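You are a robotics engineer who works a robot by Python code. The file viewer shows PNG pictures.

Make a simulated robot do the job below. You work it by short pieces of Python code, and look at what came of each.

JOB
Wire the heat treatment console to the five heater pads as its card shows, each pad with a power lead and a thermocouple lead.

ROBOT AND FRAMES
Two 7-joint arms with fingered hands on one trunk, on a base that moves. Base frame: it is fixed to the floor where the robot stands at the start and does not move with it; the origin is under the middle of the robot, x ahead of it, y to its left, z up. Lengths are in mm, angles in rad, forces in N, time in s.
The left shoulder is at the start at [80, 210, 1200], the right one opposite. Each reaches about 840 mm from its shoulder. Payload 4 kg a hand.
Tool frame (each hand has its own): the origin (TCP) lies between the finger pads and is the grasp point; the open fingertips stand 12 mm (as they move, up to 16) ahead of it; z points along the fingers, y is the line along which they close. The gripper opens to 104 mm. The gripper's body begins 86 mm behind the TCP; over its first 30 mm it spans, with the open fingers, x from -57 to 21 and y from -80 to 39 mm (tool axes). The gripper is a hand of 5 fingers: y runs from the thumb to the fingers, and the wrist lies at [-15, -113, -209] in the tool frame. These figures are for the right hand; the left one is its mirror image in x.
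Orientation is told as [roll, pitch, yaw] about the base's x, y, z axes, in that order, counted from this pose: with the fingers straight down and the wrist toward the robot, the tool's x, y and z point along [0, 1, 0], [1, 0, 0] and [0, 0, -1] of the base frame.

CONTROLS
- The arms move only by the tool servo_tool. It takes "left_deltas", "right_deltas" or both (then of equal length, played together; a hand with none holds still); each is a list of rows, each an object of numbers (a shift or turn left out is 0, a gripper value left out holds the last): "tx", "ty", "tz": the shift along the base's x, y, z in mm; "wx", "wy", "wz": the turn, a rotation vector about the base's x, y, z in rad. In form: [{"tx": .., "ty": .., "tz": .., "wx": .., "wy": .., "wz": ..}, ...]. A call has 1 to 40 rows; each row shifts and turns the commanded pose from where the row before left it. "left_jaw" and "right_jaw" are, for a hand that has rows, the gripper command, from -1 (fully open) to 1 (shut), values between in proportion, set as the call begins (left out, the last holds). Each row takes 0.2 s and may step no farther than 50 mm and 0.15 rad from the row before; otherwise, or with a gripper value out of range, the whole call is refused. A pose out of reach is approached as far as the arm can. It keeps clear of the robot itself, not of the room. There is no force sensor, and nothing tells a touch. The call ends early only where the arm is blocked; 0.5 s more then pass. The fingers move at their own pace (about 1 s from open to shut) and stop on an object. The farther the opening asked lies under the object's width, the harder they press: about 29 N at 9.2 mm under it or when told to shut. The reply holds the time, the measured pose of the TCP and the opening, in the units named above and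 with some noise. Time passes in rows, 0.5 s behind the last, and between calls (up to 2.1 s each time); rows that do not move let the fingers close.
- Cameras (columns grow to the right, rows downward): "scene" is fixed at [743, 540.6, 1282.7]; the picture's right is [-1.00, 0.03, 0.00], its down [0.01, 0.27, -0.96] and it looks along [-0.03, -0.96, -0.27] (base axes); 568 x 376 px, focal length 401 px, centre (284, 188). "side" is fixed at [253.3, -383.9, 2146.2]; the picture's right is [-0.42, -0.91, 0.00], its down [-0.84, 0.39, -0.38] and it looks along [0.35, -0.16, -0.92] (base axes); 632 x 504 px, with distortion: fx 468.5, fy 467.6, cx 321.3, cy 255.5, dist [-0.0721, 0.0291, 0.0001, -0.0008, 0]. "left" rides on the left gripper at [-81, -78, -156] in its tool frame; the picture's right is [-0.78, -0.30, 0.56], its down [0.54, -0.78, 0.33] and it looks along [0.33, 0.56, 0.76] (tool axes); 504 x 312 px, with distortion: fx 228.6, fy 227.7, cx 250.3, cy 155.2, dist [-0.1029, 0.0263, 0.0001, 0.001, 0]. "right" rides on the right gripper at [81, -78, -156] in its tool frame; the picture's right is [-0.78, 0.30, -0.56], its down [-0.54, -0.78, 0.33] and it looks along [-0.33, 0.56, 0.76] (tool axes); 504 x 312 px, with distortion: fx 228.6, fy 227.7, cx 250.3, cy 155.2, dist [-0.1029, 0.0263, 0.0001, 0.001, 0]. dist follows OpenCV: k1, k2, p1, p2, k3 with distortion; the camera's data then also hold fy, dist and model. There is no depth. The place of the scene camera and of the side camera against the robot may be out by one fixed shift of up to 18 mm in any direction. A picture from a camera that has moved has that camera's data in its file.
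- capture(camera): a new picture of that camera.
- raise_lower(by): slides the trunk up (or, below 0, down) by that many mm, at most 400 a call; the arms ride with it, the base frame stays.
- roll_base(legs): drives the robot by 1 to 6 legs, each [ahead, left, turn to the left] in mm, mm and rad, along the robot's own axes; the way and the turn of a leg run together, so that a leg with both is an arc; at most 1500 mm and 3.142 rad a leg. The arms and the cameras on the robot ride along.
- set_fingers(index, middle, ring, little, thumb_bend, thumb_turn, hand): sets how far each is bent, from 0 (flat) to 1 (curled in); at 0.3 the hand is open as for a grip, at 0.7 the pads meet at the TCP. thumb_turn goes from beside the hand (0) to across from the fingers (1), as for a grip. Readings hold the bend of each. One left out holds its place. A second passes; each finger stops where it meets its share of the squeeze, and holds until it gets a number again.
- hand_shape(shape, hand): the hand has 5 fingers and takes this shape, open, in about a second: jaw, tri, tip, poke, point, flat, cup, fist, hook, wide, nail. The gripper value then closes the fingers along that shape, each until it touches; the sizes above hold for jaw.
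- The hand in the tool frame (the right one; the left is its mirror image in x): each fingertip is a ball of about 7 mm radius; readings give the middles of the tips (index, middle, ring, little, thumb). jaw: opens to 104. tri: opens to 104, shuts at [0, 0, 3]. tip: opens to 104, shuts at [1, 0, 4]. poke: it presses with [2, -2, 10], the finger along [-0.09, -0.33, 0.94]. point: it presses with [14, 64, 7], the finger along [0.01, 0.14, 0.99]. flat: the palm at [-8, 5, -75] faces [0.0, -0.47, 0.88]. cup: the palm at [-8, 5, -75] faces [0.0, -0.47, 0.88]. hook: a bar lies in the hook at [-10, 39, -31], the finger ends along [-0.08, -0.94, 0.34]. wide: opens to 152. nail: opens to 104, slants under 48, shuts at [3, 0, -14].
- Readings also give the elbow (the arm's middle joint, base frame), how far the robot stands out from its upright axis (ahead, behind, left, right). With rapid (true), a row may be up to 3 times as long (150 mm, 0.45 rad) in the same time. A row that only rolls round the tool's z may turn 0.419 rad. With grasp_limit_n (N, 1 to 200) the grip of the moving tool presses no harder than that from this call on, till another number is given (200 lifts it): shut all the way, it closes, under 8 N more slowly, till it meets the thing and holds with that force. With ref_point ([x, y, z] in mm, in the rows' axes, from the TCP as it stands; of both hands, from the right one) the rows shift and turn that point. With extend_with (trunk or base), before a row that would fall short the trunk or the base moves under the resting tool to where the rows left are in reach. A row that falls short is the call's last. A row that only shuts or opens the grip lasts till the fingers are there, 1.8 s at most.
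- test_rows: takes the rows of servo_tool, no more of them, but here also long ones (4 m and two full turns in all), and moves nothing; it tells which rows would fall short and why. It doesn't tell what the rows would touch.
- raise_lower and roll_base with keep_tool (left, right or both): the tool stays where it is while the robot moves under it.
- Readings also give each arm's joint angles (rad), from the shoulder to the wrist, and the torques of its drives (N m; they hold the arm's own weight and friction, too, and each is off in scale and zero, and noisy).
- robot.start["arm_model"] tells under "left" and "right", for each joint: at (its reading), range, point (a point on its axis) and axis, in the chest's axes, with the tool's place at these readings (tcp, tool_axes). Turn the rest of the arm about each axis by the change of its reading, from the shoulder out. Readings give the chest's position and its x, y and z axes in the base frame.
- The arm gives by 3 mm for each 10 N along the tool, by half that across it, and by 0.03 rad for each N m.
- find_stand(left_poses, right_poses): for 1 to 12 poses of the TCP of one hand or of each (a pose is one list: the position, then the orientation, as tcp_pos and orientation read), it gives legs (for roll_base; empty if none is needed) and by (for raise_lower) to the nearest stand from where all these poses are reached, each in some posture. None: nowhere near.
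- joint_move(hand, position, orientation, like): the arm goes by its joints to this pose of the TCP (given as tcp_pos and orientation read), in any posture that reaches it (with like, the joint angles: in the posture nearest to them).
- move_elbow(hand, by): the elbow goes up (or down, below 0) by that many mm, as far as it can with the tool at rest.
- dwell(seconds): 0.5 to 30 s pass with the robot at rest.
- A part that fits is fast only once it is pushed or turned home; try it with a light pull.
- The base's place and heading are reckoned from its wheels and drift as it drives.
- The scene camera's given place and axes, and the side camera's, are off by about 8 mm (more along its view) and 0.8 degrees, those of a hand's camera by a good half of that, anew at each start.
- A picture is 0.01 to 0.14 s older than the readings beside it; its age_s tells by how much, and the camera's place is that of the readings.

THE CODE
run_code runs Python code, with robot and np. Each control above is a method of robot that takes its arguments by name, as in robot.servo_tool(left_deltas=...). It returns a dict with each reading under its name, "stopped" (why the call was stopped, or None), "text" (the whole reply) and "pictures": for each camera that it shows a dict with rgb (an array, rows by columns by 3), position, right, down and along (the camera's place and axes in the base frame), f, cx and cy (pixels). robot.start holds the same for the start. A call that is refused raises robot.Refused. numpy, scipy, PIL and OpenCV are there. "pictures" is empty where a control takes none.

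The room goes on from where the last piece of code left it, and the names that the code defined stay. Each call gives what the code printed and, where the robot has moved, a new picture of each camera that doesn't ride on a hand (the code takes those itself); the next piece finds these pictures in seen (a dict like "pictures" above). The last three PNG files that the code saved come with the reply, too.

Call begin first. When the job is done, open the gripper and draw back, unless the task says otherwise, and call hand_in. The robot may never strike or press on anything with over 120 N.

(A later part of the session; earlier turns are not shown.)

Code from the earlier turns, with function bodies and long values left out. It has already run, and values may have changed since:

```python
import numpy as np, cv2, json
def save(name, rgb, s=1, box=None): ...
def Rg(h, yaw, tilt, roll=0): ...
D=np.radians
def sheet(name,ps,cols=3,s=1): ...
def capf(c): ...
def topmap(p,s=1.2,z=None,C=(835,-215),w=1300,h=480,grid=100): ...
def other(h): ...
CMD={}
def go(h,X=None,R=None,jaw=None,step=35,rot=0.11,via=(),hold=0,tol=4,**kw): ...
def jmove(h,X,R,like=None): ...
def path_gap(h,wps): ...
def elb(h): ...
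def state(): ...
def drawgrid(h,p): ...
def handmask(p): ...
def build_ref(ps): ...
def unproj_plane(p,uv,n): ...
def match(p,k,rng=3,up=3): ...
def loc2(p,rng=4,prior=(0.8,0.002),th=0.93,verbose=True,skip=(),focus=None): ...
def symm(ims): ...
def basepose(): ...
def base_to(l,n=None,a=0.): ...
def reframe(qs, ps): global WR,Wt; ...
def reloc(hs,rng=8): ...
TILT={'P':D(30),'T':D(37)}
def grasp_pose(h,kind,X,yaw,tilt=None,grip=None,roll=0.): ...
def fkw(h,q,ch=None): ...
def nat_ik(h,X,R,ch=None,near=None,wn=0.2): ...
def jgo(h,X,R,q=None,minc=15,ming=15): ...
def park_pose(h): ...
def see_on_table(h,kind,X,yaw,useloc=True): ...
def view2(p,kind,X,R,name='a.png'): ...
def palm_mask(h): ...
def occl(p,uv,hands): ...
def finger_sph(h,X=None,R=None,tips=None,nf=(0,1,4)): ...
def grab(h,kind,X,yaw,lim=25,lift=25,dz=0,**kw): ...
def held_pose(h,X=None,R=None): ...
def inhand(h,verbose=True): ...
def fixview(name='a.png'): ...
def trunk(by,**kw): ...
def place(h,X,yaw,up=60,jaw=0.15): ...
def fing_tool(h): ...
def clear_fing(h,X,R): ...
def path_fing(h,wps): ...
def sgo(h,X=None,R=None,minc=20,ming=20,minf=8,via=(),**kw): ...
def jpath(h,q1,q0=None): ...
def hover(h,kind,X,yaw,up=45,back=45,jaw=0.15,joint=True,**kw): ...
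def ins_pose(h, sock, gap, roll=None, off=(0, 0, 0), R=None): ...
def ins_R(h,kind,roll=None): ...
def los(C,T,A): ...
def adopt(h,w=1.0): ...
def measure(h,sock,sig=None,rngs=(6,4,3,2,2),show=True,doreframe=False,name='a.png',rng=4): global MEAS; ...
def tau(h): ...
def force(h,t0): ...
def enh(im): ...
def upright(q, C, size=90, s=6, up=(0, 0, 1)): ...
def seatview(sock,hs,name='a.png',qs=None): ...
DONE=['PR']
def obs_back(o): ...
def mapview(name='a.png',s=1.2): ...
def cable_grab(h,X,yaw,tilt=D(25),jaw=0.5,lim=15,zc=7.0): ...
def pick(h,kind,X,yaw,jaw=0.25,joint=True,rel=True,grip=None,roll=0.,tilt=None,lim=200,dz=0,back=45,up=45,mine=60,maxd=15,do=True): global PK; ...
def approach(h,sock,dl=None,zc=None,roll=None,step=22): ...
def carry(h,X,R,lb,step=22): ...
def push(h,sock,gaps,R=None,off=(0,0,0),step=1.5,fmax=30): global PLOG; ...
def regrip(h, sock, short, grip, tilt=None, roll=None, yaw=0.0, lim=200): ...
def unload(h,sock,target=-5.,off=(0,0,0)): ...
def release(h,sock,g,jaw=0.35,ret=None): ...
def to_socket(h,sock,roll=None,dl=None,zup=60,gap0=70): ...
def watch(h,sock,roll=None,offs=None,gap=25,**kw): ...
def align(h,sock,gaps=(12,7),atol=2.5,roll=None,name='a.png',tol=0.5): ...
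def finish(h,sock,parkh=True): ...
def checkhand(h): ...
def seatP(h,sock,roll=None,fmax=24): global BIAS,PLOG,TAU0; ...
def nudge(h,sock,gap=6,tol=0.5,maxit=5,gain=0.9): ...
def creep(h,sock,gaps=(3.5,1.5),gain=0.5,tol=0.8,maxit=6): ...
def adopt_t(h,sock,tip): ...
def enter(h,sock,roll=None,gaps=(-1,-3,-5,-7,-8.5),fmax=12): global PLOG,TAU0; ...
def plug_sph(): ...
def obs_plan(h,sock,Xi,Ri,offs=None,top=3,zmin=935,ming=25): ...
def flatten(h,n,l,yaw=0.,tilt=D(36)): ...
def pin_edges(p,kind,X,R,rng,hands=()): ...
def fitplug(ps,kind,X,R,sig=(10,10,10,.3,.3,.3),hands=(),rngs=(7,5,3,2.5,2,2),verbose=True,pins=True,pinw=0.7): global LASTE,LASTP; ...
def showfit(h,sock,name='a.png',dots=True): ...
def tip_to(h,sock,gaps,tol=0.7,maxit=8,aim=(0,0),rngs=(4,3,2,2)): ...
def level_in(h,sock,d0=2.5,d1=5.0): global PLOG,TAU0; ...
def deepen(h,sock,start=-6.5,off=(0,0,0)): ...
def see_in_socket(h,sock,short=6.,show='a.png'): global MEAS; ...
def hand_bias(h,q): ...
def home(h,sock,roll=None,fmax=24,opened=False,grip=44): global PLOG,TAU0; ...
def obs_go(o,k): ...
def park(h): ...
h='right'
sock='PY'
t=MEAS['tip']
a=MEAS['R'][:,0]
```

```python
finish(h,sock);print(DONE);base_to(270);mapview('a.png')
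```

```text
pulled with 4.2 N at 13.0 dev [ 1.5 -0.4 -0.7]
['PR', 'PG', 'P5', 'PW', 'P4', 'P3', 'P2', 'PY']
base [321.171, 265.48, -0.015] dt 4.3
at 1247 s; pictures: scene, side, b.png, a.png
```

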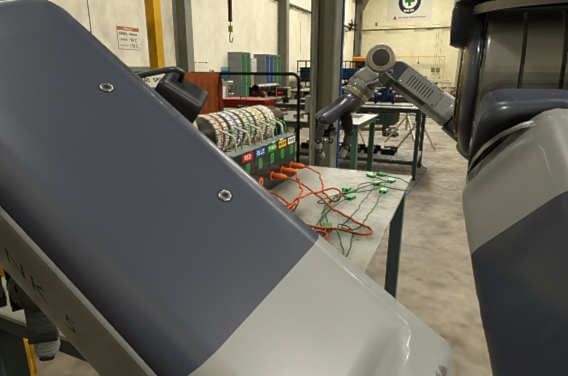

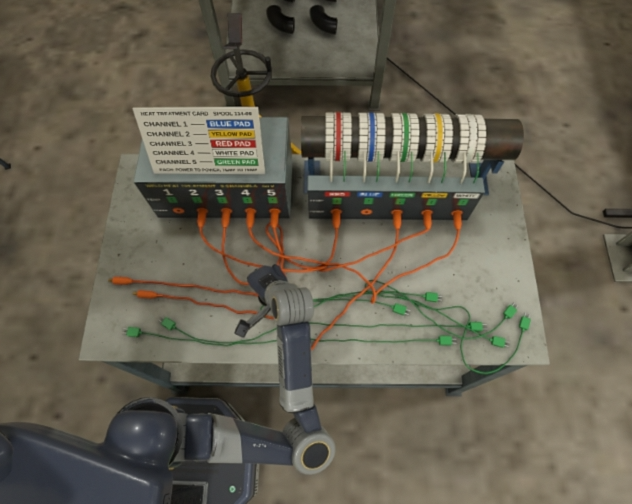

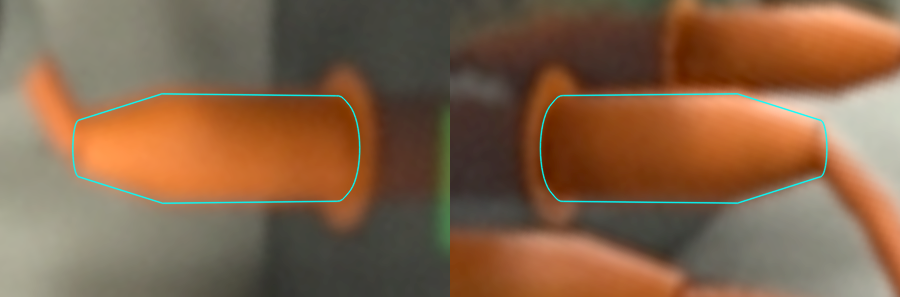

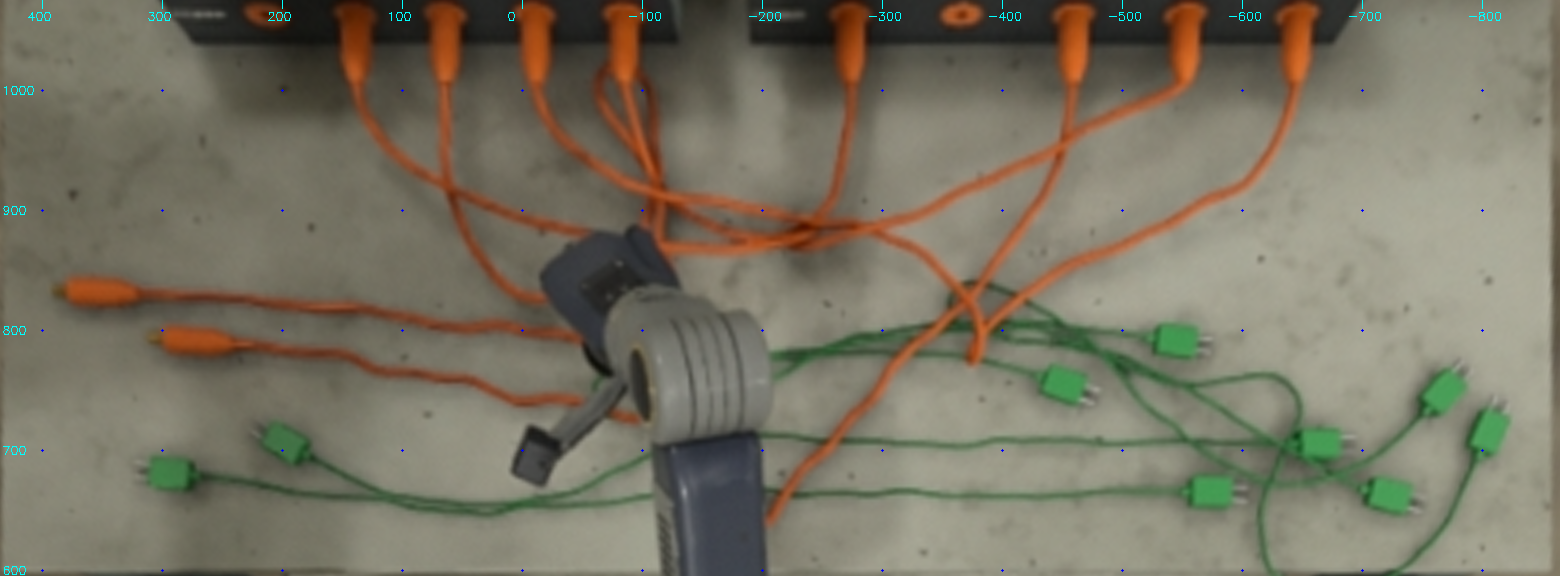

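```python
h='right';sock='PB'
if pick(h,'P',(831,374),D(88),lim=25):
    checkhand(h)
    sgo(h,(850,300,1020),Rg(h,D(80),TILT['P']),step=20)
    carry(h,np.array([860,-50,1080.]),Rg(h,D(50),TILT['P']),60)
    fixview('a.png')
```

```text
q=[0.42, 0.42, -1.07, 1.63, 0.28, -0.99, 0.94] m=0.94 cl=102 cb=52 el=[494.0, -8.0, 978.0]
loc2 right 6 P1 T1 L1 T2 L2 tc med 0.11 max 0.22 [-1.2  7.1  1.2] [1.3 5.  2.6]
reframe [ 1.6 -8.1  0.1] yaw -0.0018
loc2 right 6 P1 T1 L1 T2 L2 tc med 0.11 max 0.26 [ 0.2 -0.1  0.3] [0.6 1.8 0.3]
fit [831.3 372.9 871.2] axis [0.032, 0.999, -0.003] [94] [26]
yaw 88.2
down err [-0.6  1.3  0.5]
width 12.0 [[0.8, 12.2, 3.8], [-8.4, -2.9, -58.9], [1.6, -18.2, 3.6]]
width 11.4 [[0.8, 12.2, 3.8], [-7.8, -1.6, -59.0], [1.7, -17.0, 3.1]]
in hand: shift [ 2.4  0.9 -0.1] turn deg [ 2.8 -6.1  0.9] edges 59 w 11.4
base [318.764, 166.45, -0.006] dt 2.7
base [319.845, 60.537, -0.007] dt 2.4
at 1269 s; pictures: scene, side, p.png, a.png
```

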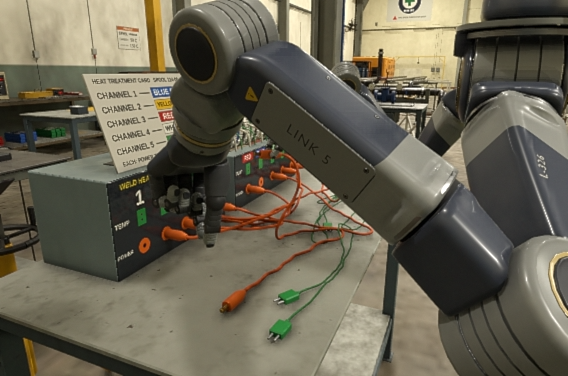

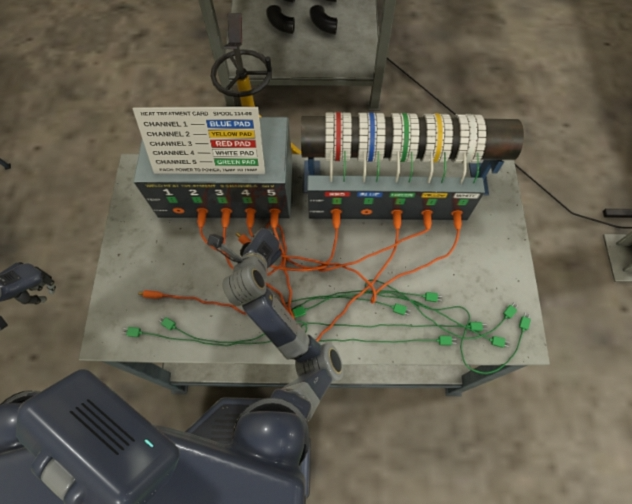

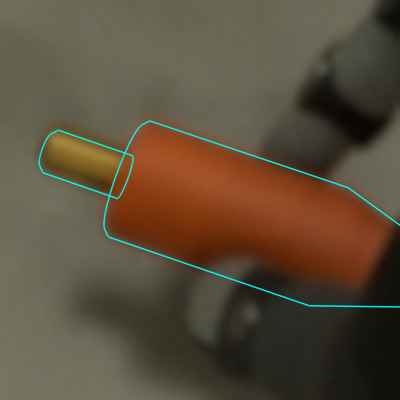

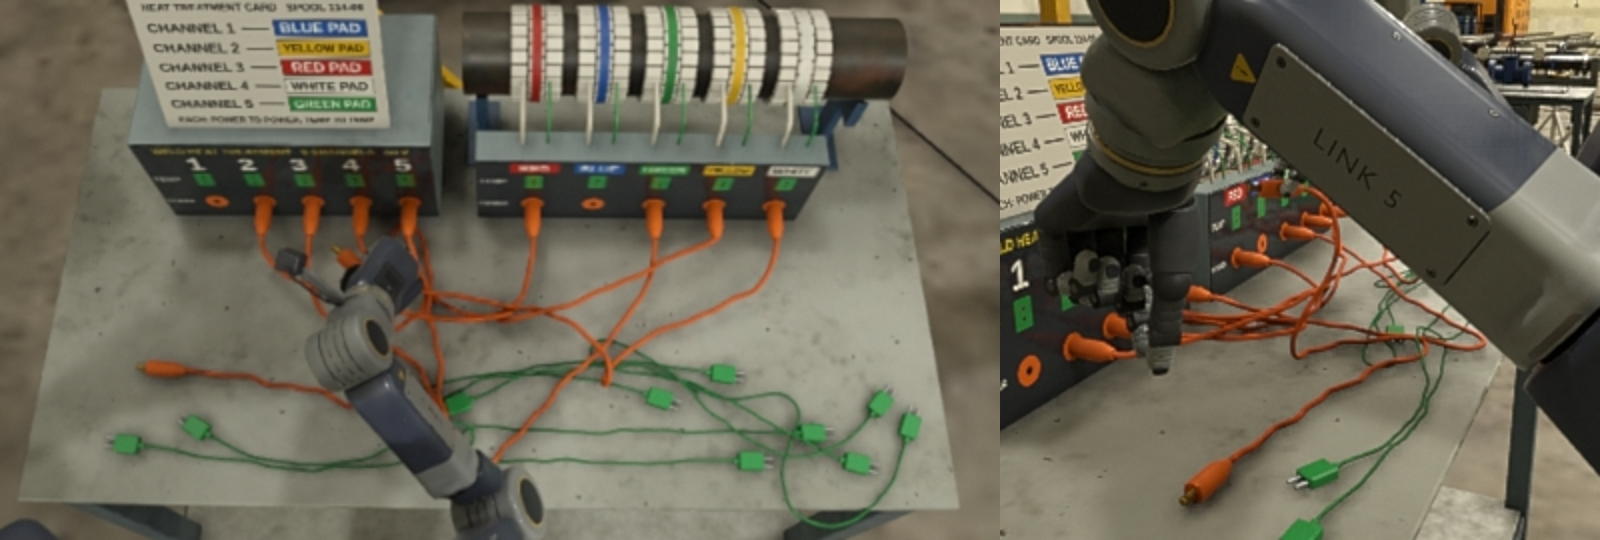

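```python
to_socket(h,sock);fixview('p.png');watch(h,sock,gap=28)
```

```text
base [322.947, -33.586, -0.007] dt 2.6
base [319.808, -130.653, -0.007] dt 2.7
0.61 [ 873.1 -230.3 1004.2] q=[0.53, 0.87, -1.47, 1.28, 2.12, -0.59, 2.0] m=0.75 cl=122 cb=136 el=[590.0, 211.0, 1058.0] c 83 g 34 [-120.  330.   90.] (340, 100)
loc [(4, [-1.1, -1.7, 0.6]), (2, [-1.5, -0.7, 0.7])] reframe [ 1.2  1.7 -0.1] yaw 0.0002
TIP [-29.5  -2.2   1.7] yaw -0.6 pitch 1.8  hand-cmd [ 1.2 -2.2  0.8] edges [59, 44] w 11.5
at 1287 s; pictures: scene, side, p.png, a.png
```

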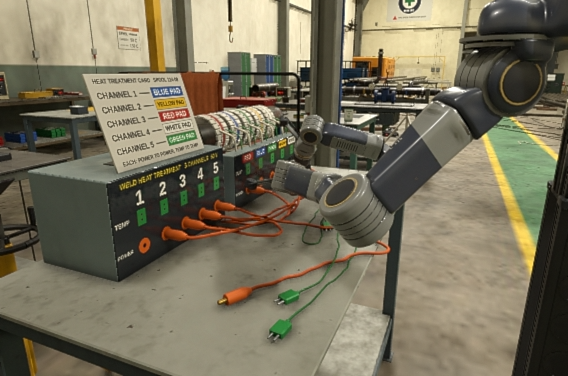

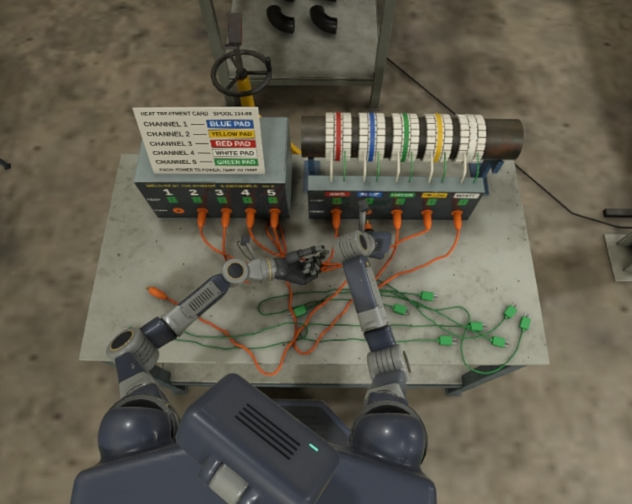

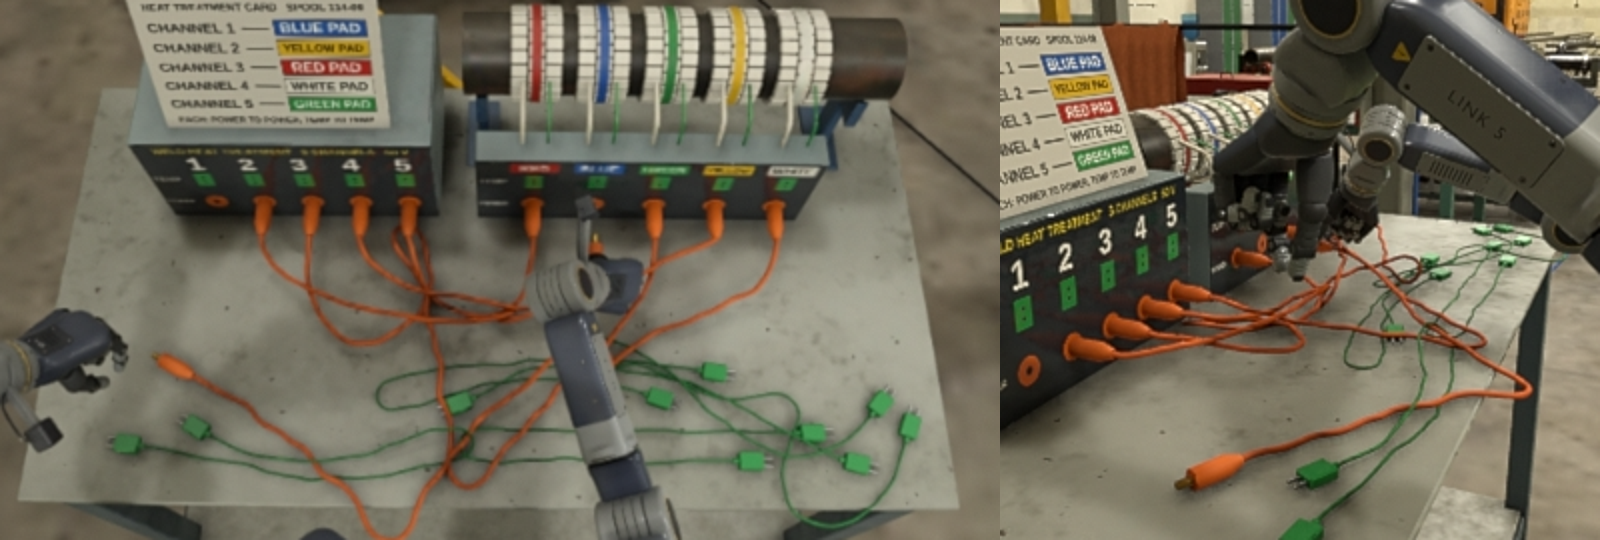

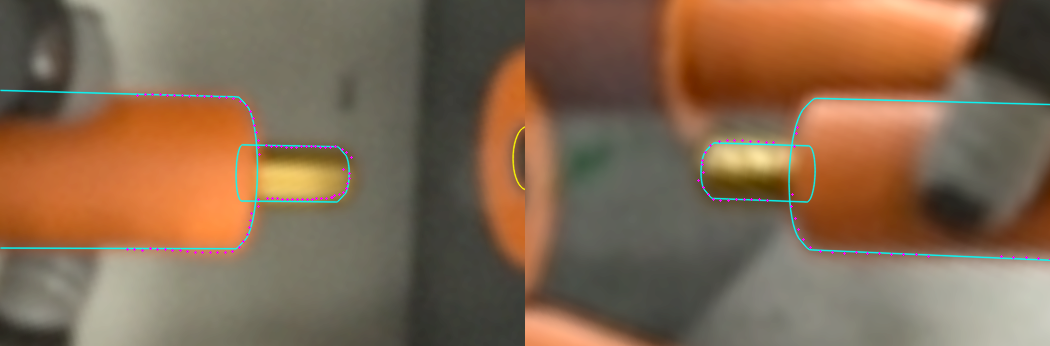

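```python
def seq_in(h,sock):
    tip_to(h,sock,(18,11,6,3),tol=0.8,maxit=6);showfit(h,sock,'p.png')
    t=MEAS['tip'];a=MEAS['R'][:,0]
    if np.linalg.norm(t[1:])<1.3 and np.linalg.norm(a[1:])<0.1:
        ok=enter(h,sock);measure(h,sock)
        if ok and MEAS['tip'][0]>3 and deepen(h,sock,start=-10): return home(h,sock)
    return False
print(seq_in(h,sock))
```

```text
loc [(4, [-0.4, -1.1, 0.2]), (1, [-0.0, -0.0, 0.4])] TIP [-19.4  -0.3  -2.8] yaw -0.4 pitch -1.8  hand-cmd [ 0.9 -1.8 -0.3] edges [65, 53] w 11.5
loc [(3, [0.0, -0.0, -0.4]), (2, [-0.1, -0.0, 0.4])] TIP [-11.5   1.8  -1.1] yaw -0.3 pitch -1.7  hand-cmd [1.2 0.1 0.1] edges [64, 51] w 11.5
loc [(3, [0.2, 0.5, 0.2]), (2, [-0.1, -0.0, 0.4])] TIP [-7.4  0.8 -1.9] yaw -0.2 pitch -2.2  hand-cmd [ 0.5  0.1 -1. ] edges [64, 53] w 11.5
loc [(1, [0.4, -0.2, 0.6]), (2, [-0.1, -0.1, 0.4])] TIP [-3.1  1.1 -0.7] yaw -0.1 pitch -2.5  hand-cmd [0. 0. 0.] edges [65, 55] w 11.5
loc [(1, [1.0, 0.0, 0.5]), (2, [-0.1, -0.1, 0.5])] TIP [-3.3  1.  -0.3] yaw 0.0 pitch -2.5  hand-cmd [0. 0. 0.] edges [66, 54] w 11.5
loc [(1, [1.4, -0.1, 0.8]), (2, [-0.1, -0.1, 0.5])] TIP [-3.1 -0.1  0.9] yaw -0.6 pitch -2.5  hand-cmd [0. 0. 0.] edges [65, 53] w 11.5
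depth:dev/F 1:0.5/-1(1,1) 3:0.1/1(1,1) 5:-1.2/1(1,1) 7:-2.5/3(1,1) 8:-1.0/3(1,1) w 11.5 [[1.1, 13.3, 3.6], [0.4, -17.3, 2.7]]
loc [(1, [-0.1, -0.3, 0.2]), (1, [-0.1, -0.1, 0.5])] TIP [6.  0.3 0.3] yaw 0.2 pitch -2.5  hand-cmd [0. 0. 0.] edges [56, 42] w 11.5
depth:dev/F 10:-2.0/1(1,2) 12:-3.2/5(0,-1) 13:-2.8/6(-0,1) 14:-3.9/8(0,0) 16:-4.0/10(0,-0) 18:-5.1/10(1,1) 19:-6.6/13(1,0) LIMIT w 11.5 [[0.2, 12.8, 3.5], [-0.7, -16.9, 3.0]]
depth:dev/F 16:-3.5/8(1,1) w 11.5 [[0.8, 12.9, 4.6], [0.1, -16.6, 3.0]]
in socket: face [-3.1 -0.3  0.3] tail [-49.1  -0.6   0.9] edges [95, 49]
regrip 14.1 [[-0.1, 13.3, 4.3], [0.4, -14.0, 3.5]] bias [ 0.8  0.4 -0.5]
home 14:-2.9/5(0,0) 16:-3.3/8(1,-0) 18:-5.3/13(2,1) 20:-5.7/10(2,1) 22:-6.5/11(2,1) 24:-8.1/15(3,1) 26:-9.2/17(4,2) 28:-10.7/23(3,1) 30:-12.8/24(3,1) no drop seen [[0.3, 13.9, 4.5], [-2.8, -12.1, 2.0]]
True
at 1322 s; pictures: scene, side, p.png, a.png, b.png
```

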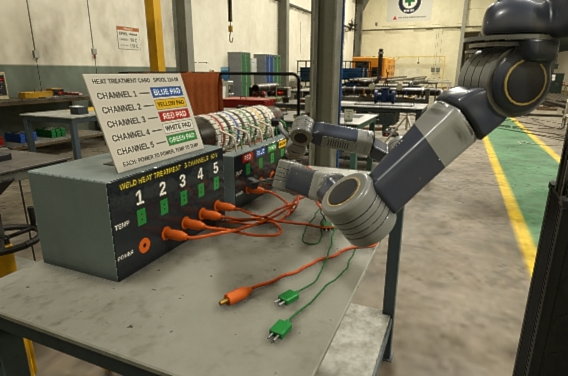

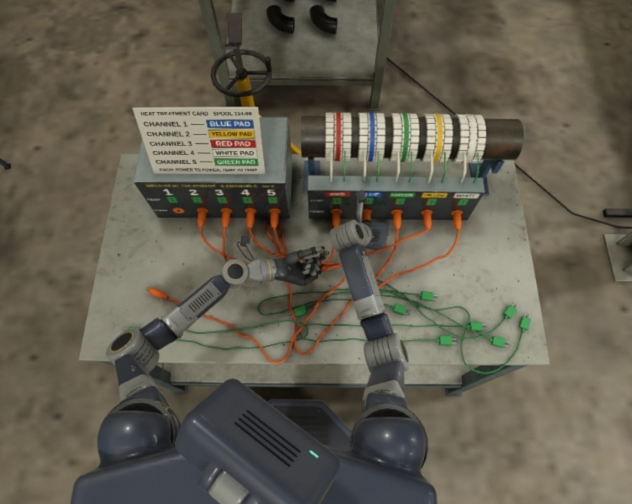

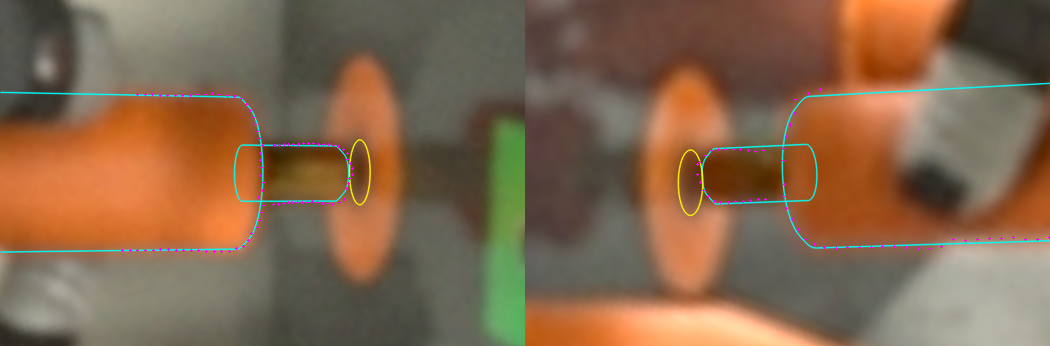

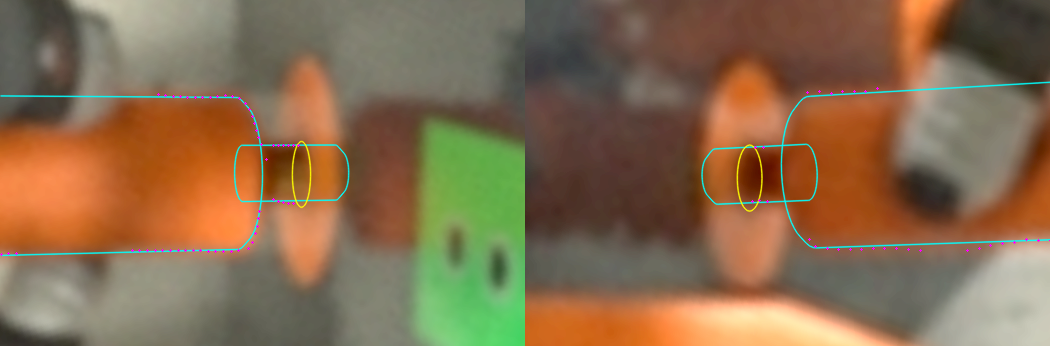

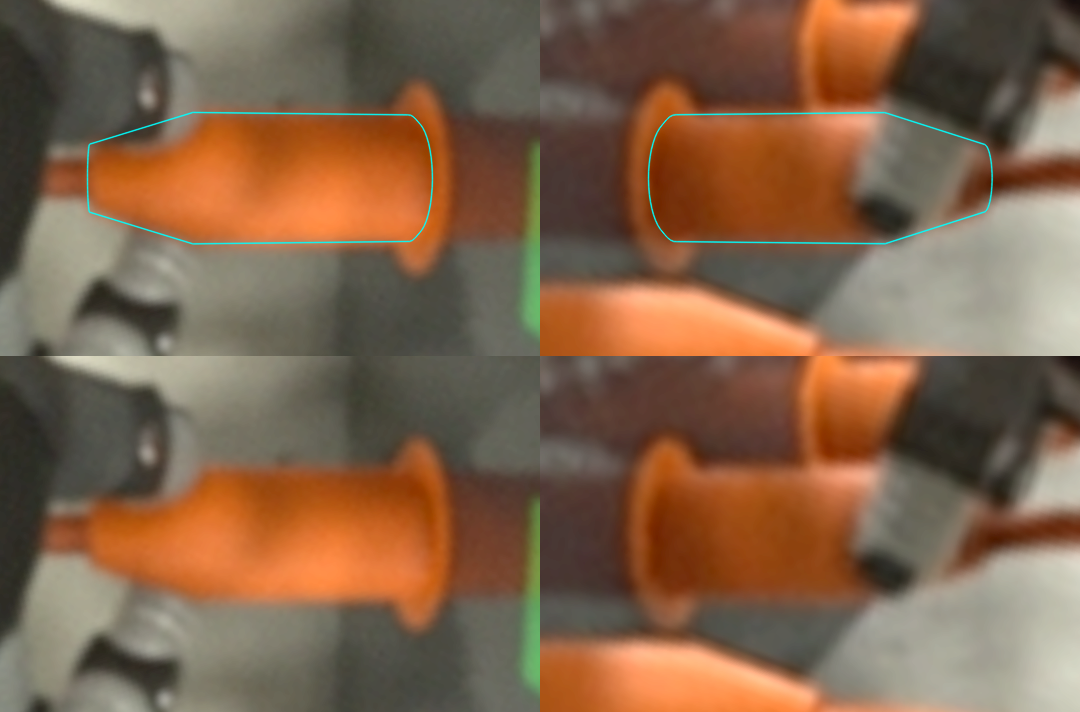

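```python
finish(h,sock);print(DONE);base_to(220);mapview('a.png')
```

```text
pulled with 4.2 N at 12.5 dev [ 2.4  1.4 -0.7]
['PR', 'PG', 'P5', 'PW', 'P4', 'P3', 'P2', 'PY', 'PB']
base [321.396, 213.118, -0.005] dt 3.0
at 1343 s; pictures: scene, side, b.png, a.png
```

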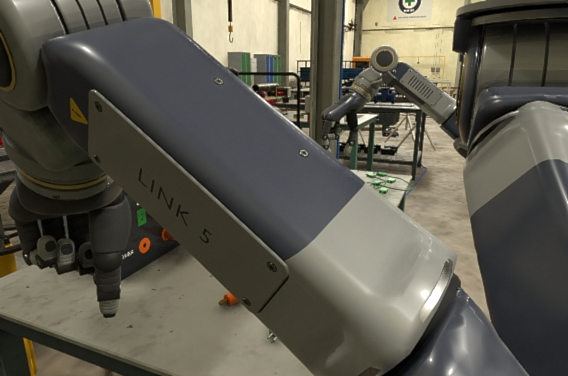

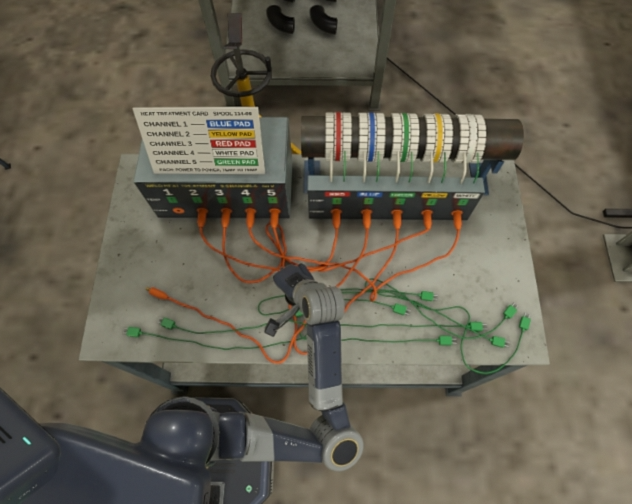

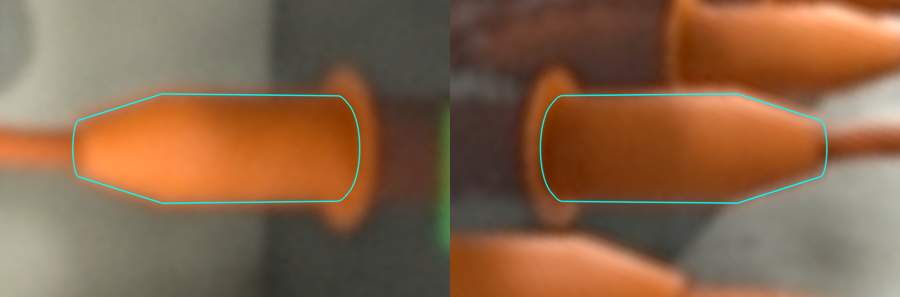

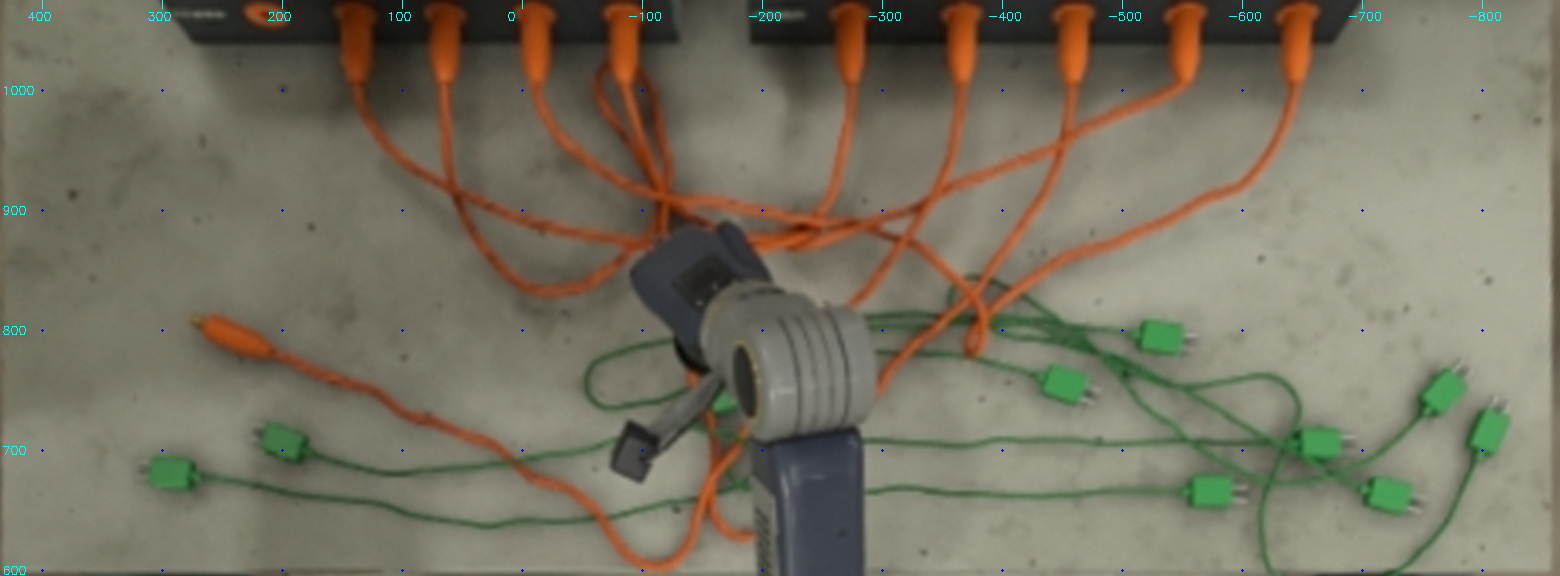

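```python
h='right';sock='P1'
if pick(h,'P',(802,258),D(68),lim=25):
    checkhand(h)
    sgo(h,CMD[h][0]+[20,0,60],step=15,hold=1)
    to_socket(h,sock,dl=190,zup=50); watch(h,sock,gap=28)
```

```text
q=[1.0, 0.41, -1.78, 1.92, -0.11, -1.14, 1.53] m=0.64 cl=131 cb=56 el=[448.0, -111.0, 981.0]
loc2 right 5 P1 T3 T4 T5 tp med 0.05 max 0.22 [-0.2 -0.8  0.7] [-0.3  0.9  0.6]
reframe [ 0.2  0.6 -0.1] yaw -0.0005
loc2 right 5 P1 T3 T4 T5 tp med 0.06 max 0.24 [-0.  -0.1  0.3] [-0.3  0.2  0.3]
fit [801.3 258.4 871.2] axis [0.391, 0.92, -0.004] [102] [25]
yaw 67.0
down err [-0.2 -0.1 -0.8]
width 13.6 [[0.7, 12.5, 4.2], [-8.9, -2.5, -57.5], [0.4, -17.4, 3.0]]
width 13.6 [[0.7, 12.5, 4.2], [-8.9, -2.5, -57.5], [0.4, -17.4, 3.0]]
in hand: shift [-0.7  2.6 -0. ] turn deg [16.8 -5.3  7.5] edges 54 w 13.6
base [316.747, 298.042, -0.008] dt 2.1
base [321.443, 386.421, 0.001] dt 2.4
0.61 [1052.8  379.1  978.2] q=[0.2, 0.93, -0.85, 0.73, 2.01, -0.63, -2.46] m=0.54 cl=176 cb=111 el=[628.0, 662.0, 1068.0] c 69 g 102 [-140.  290.   50.] (300, 70)
loc [(6, [0.1, -1.6, 0.9]), (3, [-0.1, 0.9, -1.1])] reframe [ 0.   0.5 -0. ] yaw -0.0004
TIP [-28.5   5.9   4.2] yaw 5.5 pitch 5.2  hand-cmd [1.2 1.6 0.4] edges [60, 50] w 13.0
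at 1377 s; pictures: scene, side, p.png, a.png
```

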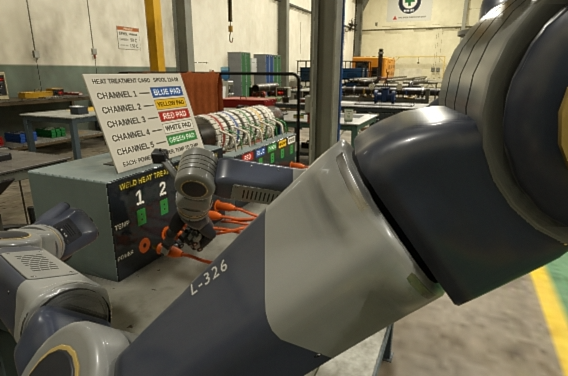

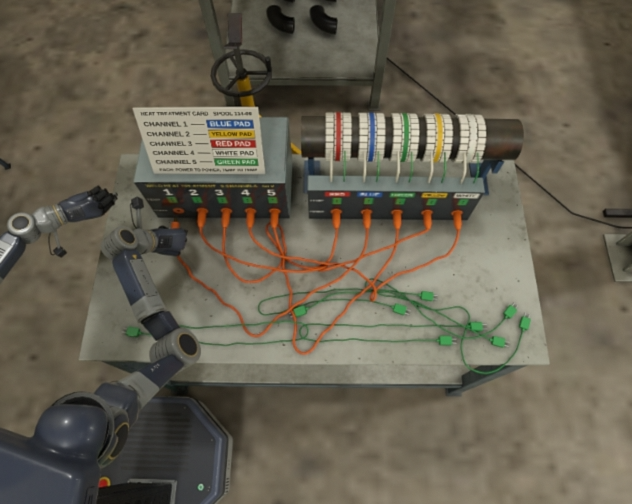

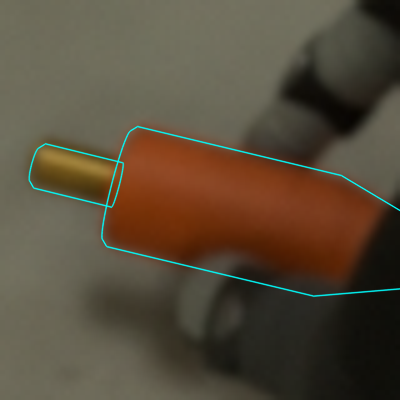

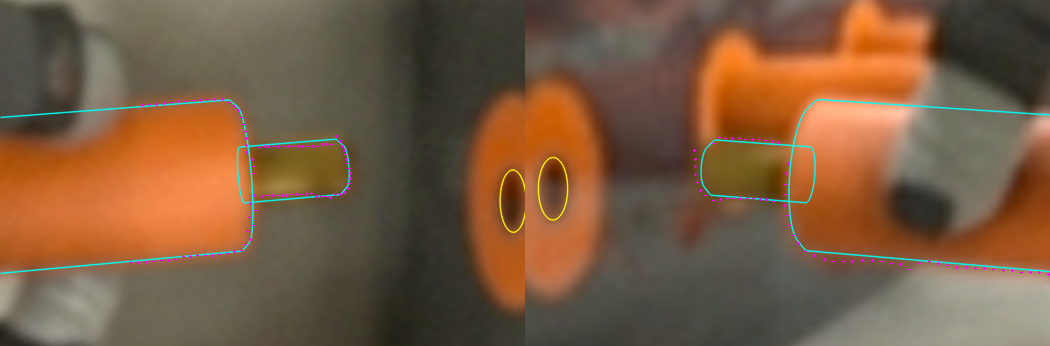

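```python
adopt(h,0.8);X,R=ins_pose(h,sock,24);sgo(h,X,R,step=5,rot=0.05,hold=3,minc=3,minf=2);measure(h,sock,show=False)
print(seq_in(h,sock))
```

```text
loc [(5, [-0.0, -0.6, 0.9]), (4, [0.4, 0.5, -0.6])] TIP [-23.4  -0.9   0.1] yaw -1.4 pitch 1.7  hand-cmd [ 1.   0.9 -1. ] edges [62, 55] w 12.9
loc [(5, [-0.4, -0.4, -0.2]), (2, [0.4, 0.2, -0.3])] TIP [-18.9  -0.5   0.1] yaw -0.9 pitch 2.1  hand-cmd [ 0.8  0.3 -1. ] edges [58, 52] w 12.8
loc [(4, [-0.0, 0.3, -0.8]), (2, [0.4, 0.2, -0.3])] TIP [-11.5  -0.4   1.3] yaw -0.6 pitch 2.6  hand-cmd [ 1.  -0.   0.1] edges [60, 62] w 12.8
loc [(4, [0.4, 0.7, 0.0]), (4, [0.3, 0.5, -0.6])] TIP [-5.7 -1.5  0.3] yaw -2.2 pitch 2.8  hand-cmd [ 1.4 -0.  -0.2] edges [56, 56] w 13.3
loc [(4, [0.4, -0.1, 0.7]), (2, [0.3, 0.2, -0.3])] TIP [-3.7  1.4  0.2] yaw 0.2 pitch 3.0  hand-cmd [1.7 0.3 0.2] edges [60, 60] w 13.2
loc [(4, [0.9, -0.1, -0.3]), (2, [0.3, 0.2, -0.3])] TIP [-1.8 -2.2  0.1] yaw -3.2 pitch 2.8  hand-cmd [ 1.9 -0.1  0.1] edges [59, 52] w 13.3
loc [(4, [0.3, -0.5, 0.4]), (2, [0.3, 0.2, -0.3])] TIP [-3.1  1.3  0. ] yaw -0.6 pitch 2.8  hand-cmd [1.3 0.3 0.2] edges [58, 59] w 13.3
depth:dev/F 1:0.2/-1(0,1) 3:-1.1/-0(0,1) 5:-0.7/2(1,2) 7:-1.4/4(0,1) 8:-2.4/7(-0,-1) w 12.9 [[0.1, 13.4, 4.2], [-0.7, -15.5, 3.4]]
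loc [(4, [1.0, 0.2, 0.2]), (2, [-0.3, -0.1, 0.1])] TIP [ 4.1 -0.5  0.2] yaw -0.6 pitch 4.5  hand-cmd [-2.1 -0.2 -1.3] edges [56, 48] w 12.9
depth:dev/F 10:-3.5/8(1,1) 12:-4.8/10(0,-0) 13:-2.2/8(0,-1) 14:-4.8/11(0,-3) 16:-6.0/12(1,-2) LIMIT w 13.0 [[0.1, 13.4, 4.2], [-1.0, -16.0, 2.0]]
depth:dev/F 12:-3.1/8(-1,-2) w 13.0 [[0.1, 13.4, 4.2], [-0.9, -16.0, 3.4]]
in socket: face [-6.3 -0.1 -0. ] tail [-52.2  -1.5  -2.2] edges [98, 47]
regrip 13.8 [[1.6, 13.1, 3.9], [0.3, -14.4, 1.8]] bias [ 0.1  0.1 -0.3]
home 11:-0.9/6(2,3) 13:-2.9/9(3,2) 15:-4.4/12(3,2) 17:-5.7/14(3,2) 19:-3.5/11(3,3) 21:-4.6/13(4,2) 23:-6.1/16(4,4) 25:-7.0/20(3,3) drop seen [[-0.7, 13.0, 3.9], [-1.1, -12.9, 2.2]]
True
at 1431 s; pictures: scene, side, p.png, a.png, b.png
```

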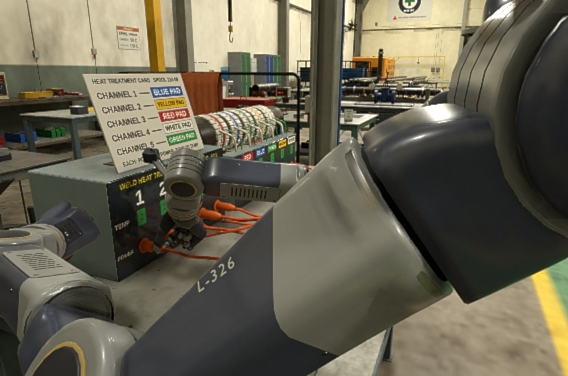

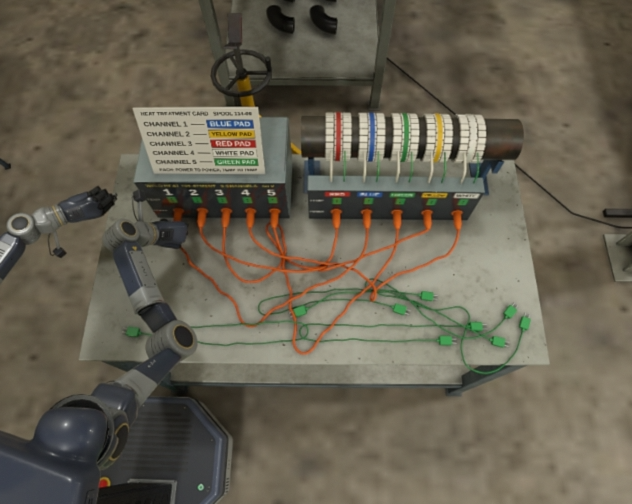

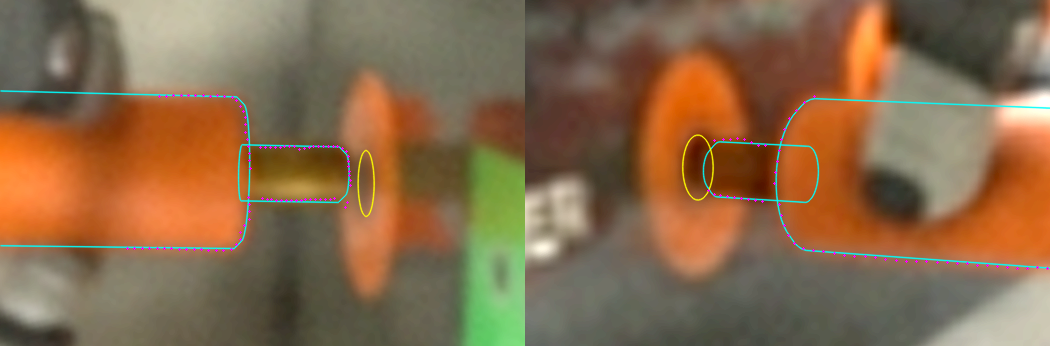

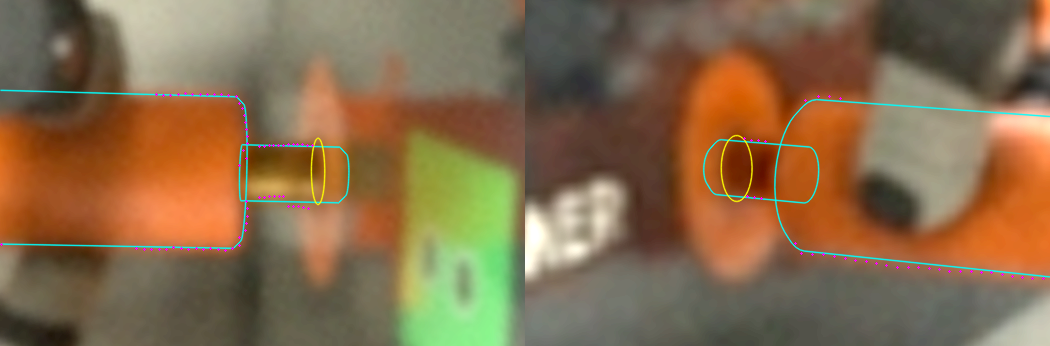

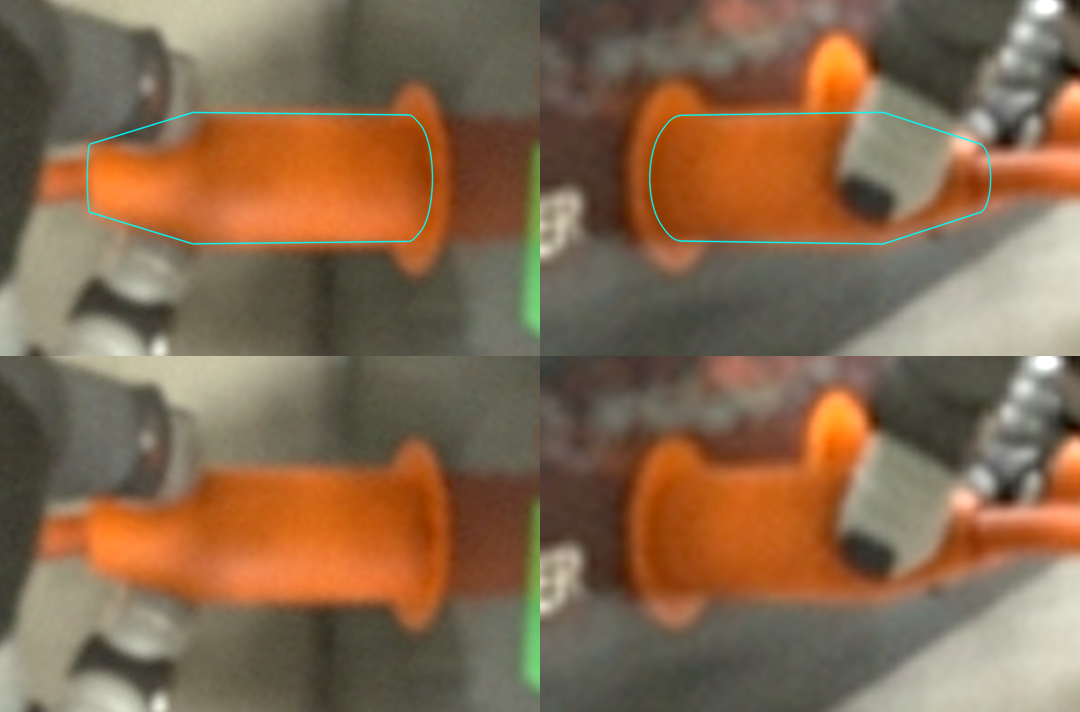

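```python
finish(h,sock);print(DONE);m1=topmap(capf('side'),1.2);base_to(150);m2=topmap(capf('side'),1.2);save('a.png',np.vstack([m1,m2]))
```

```text
pulled with 5.5 N at 10.6 dev [2.2 0.3 0.5]
['PR', 'PG', 'P5', 'PW', 'P4', 'P3', 'P2', 'PY', 'PB', 'P1']
base [319.978, 153.951, -0.0] dt 2.8
at 1450 s; pictures: scene, side, b.png, a.png
```

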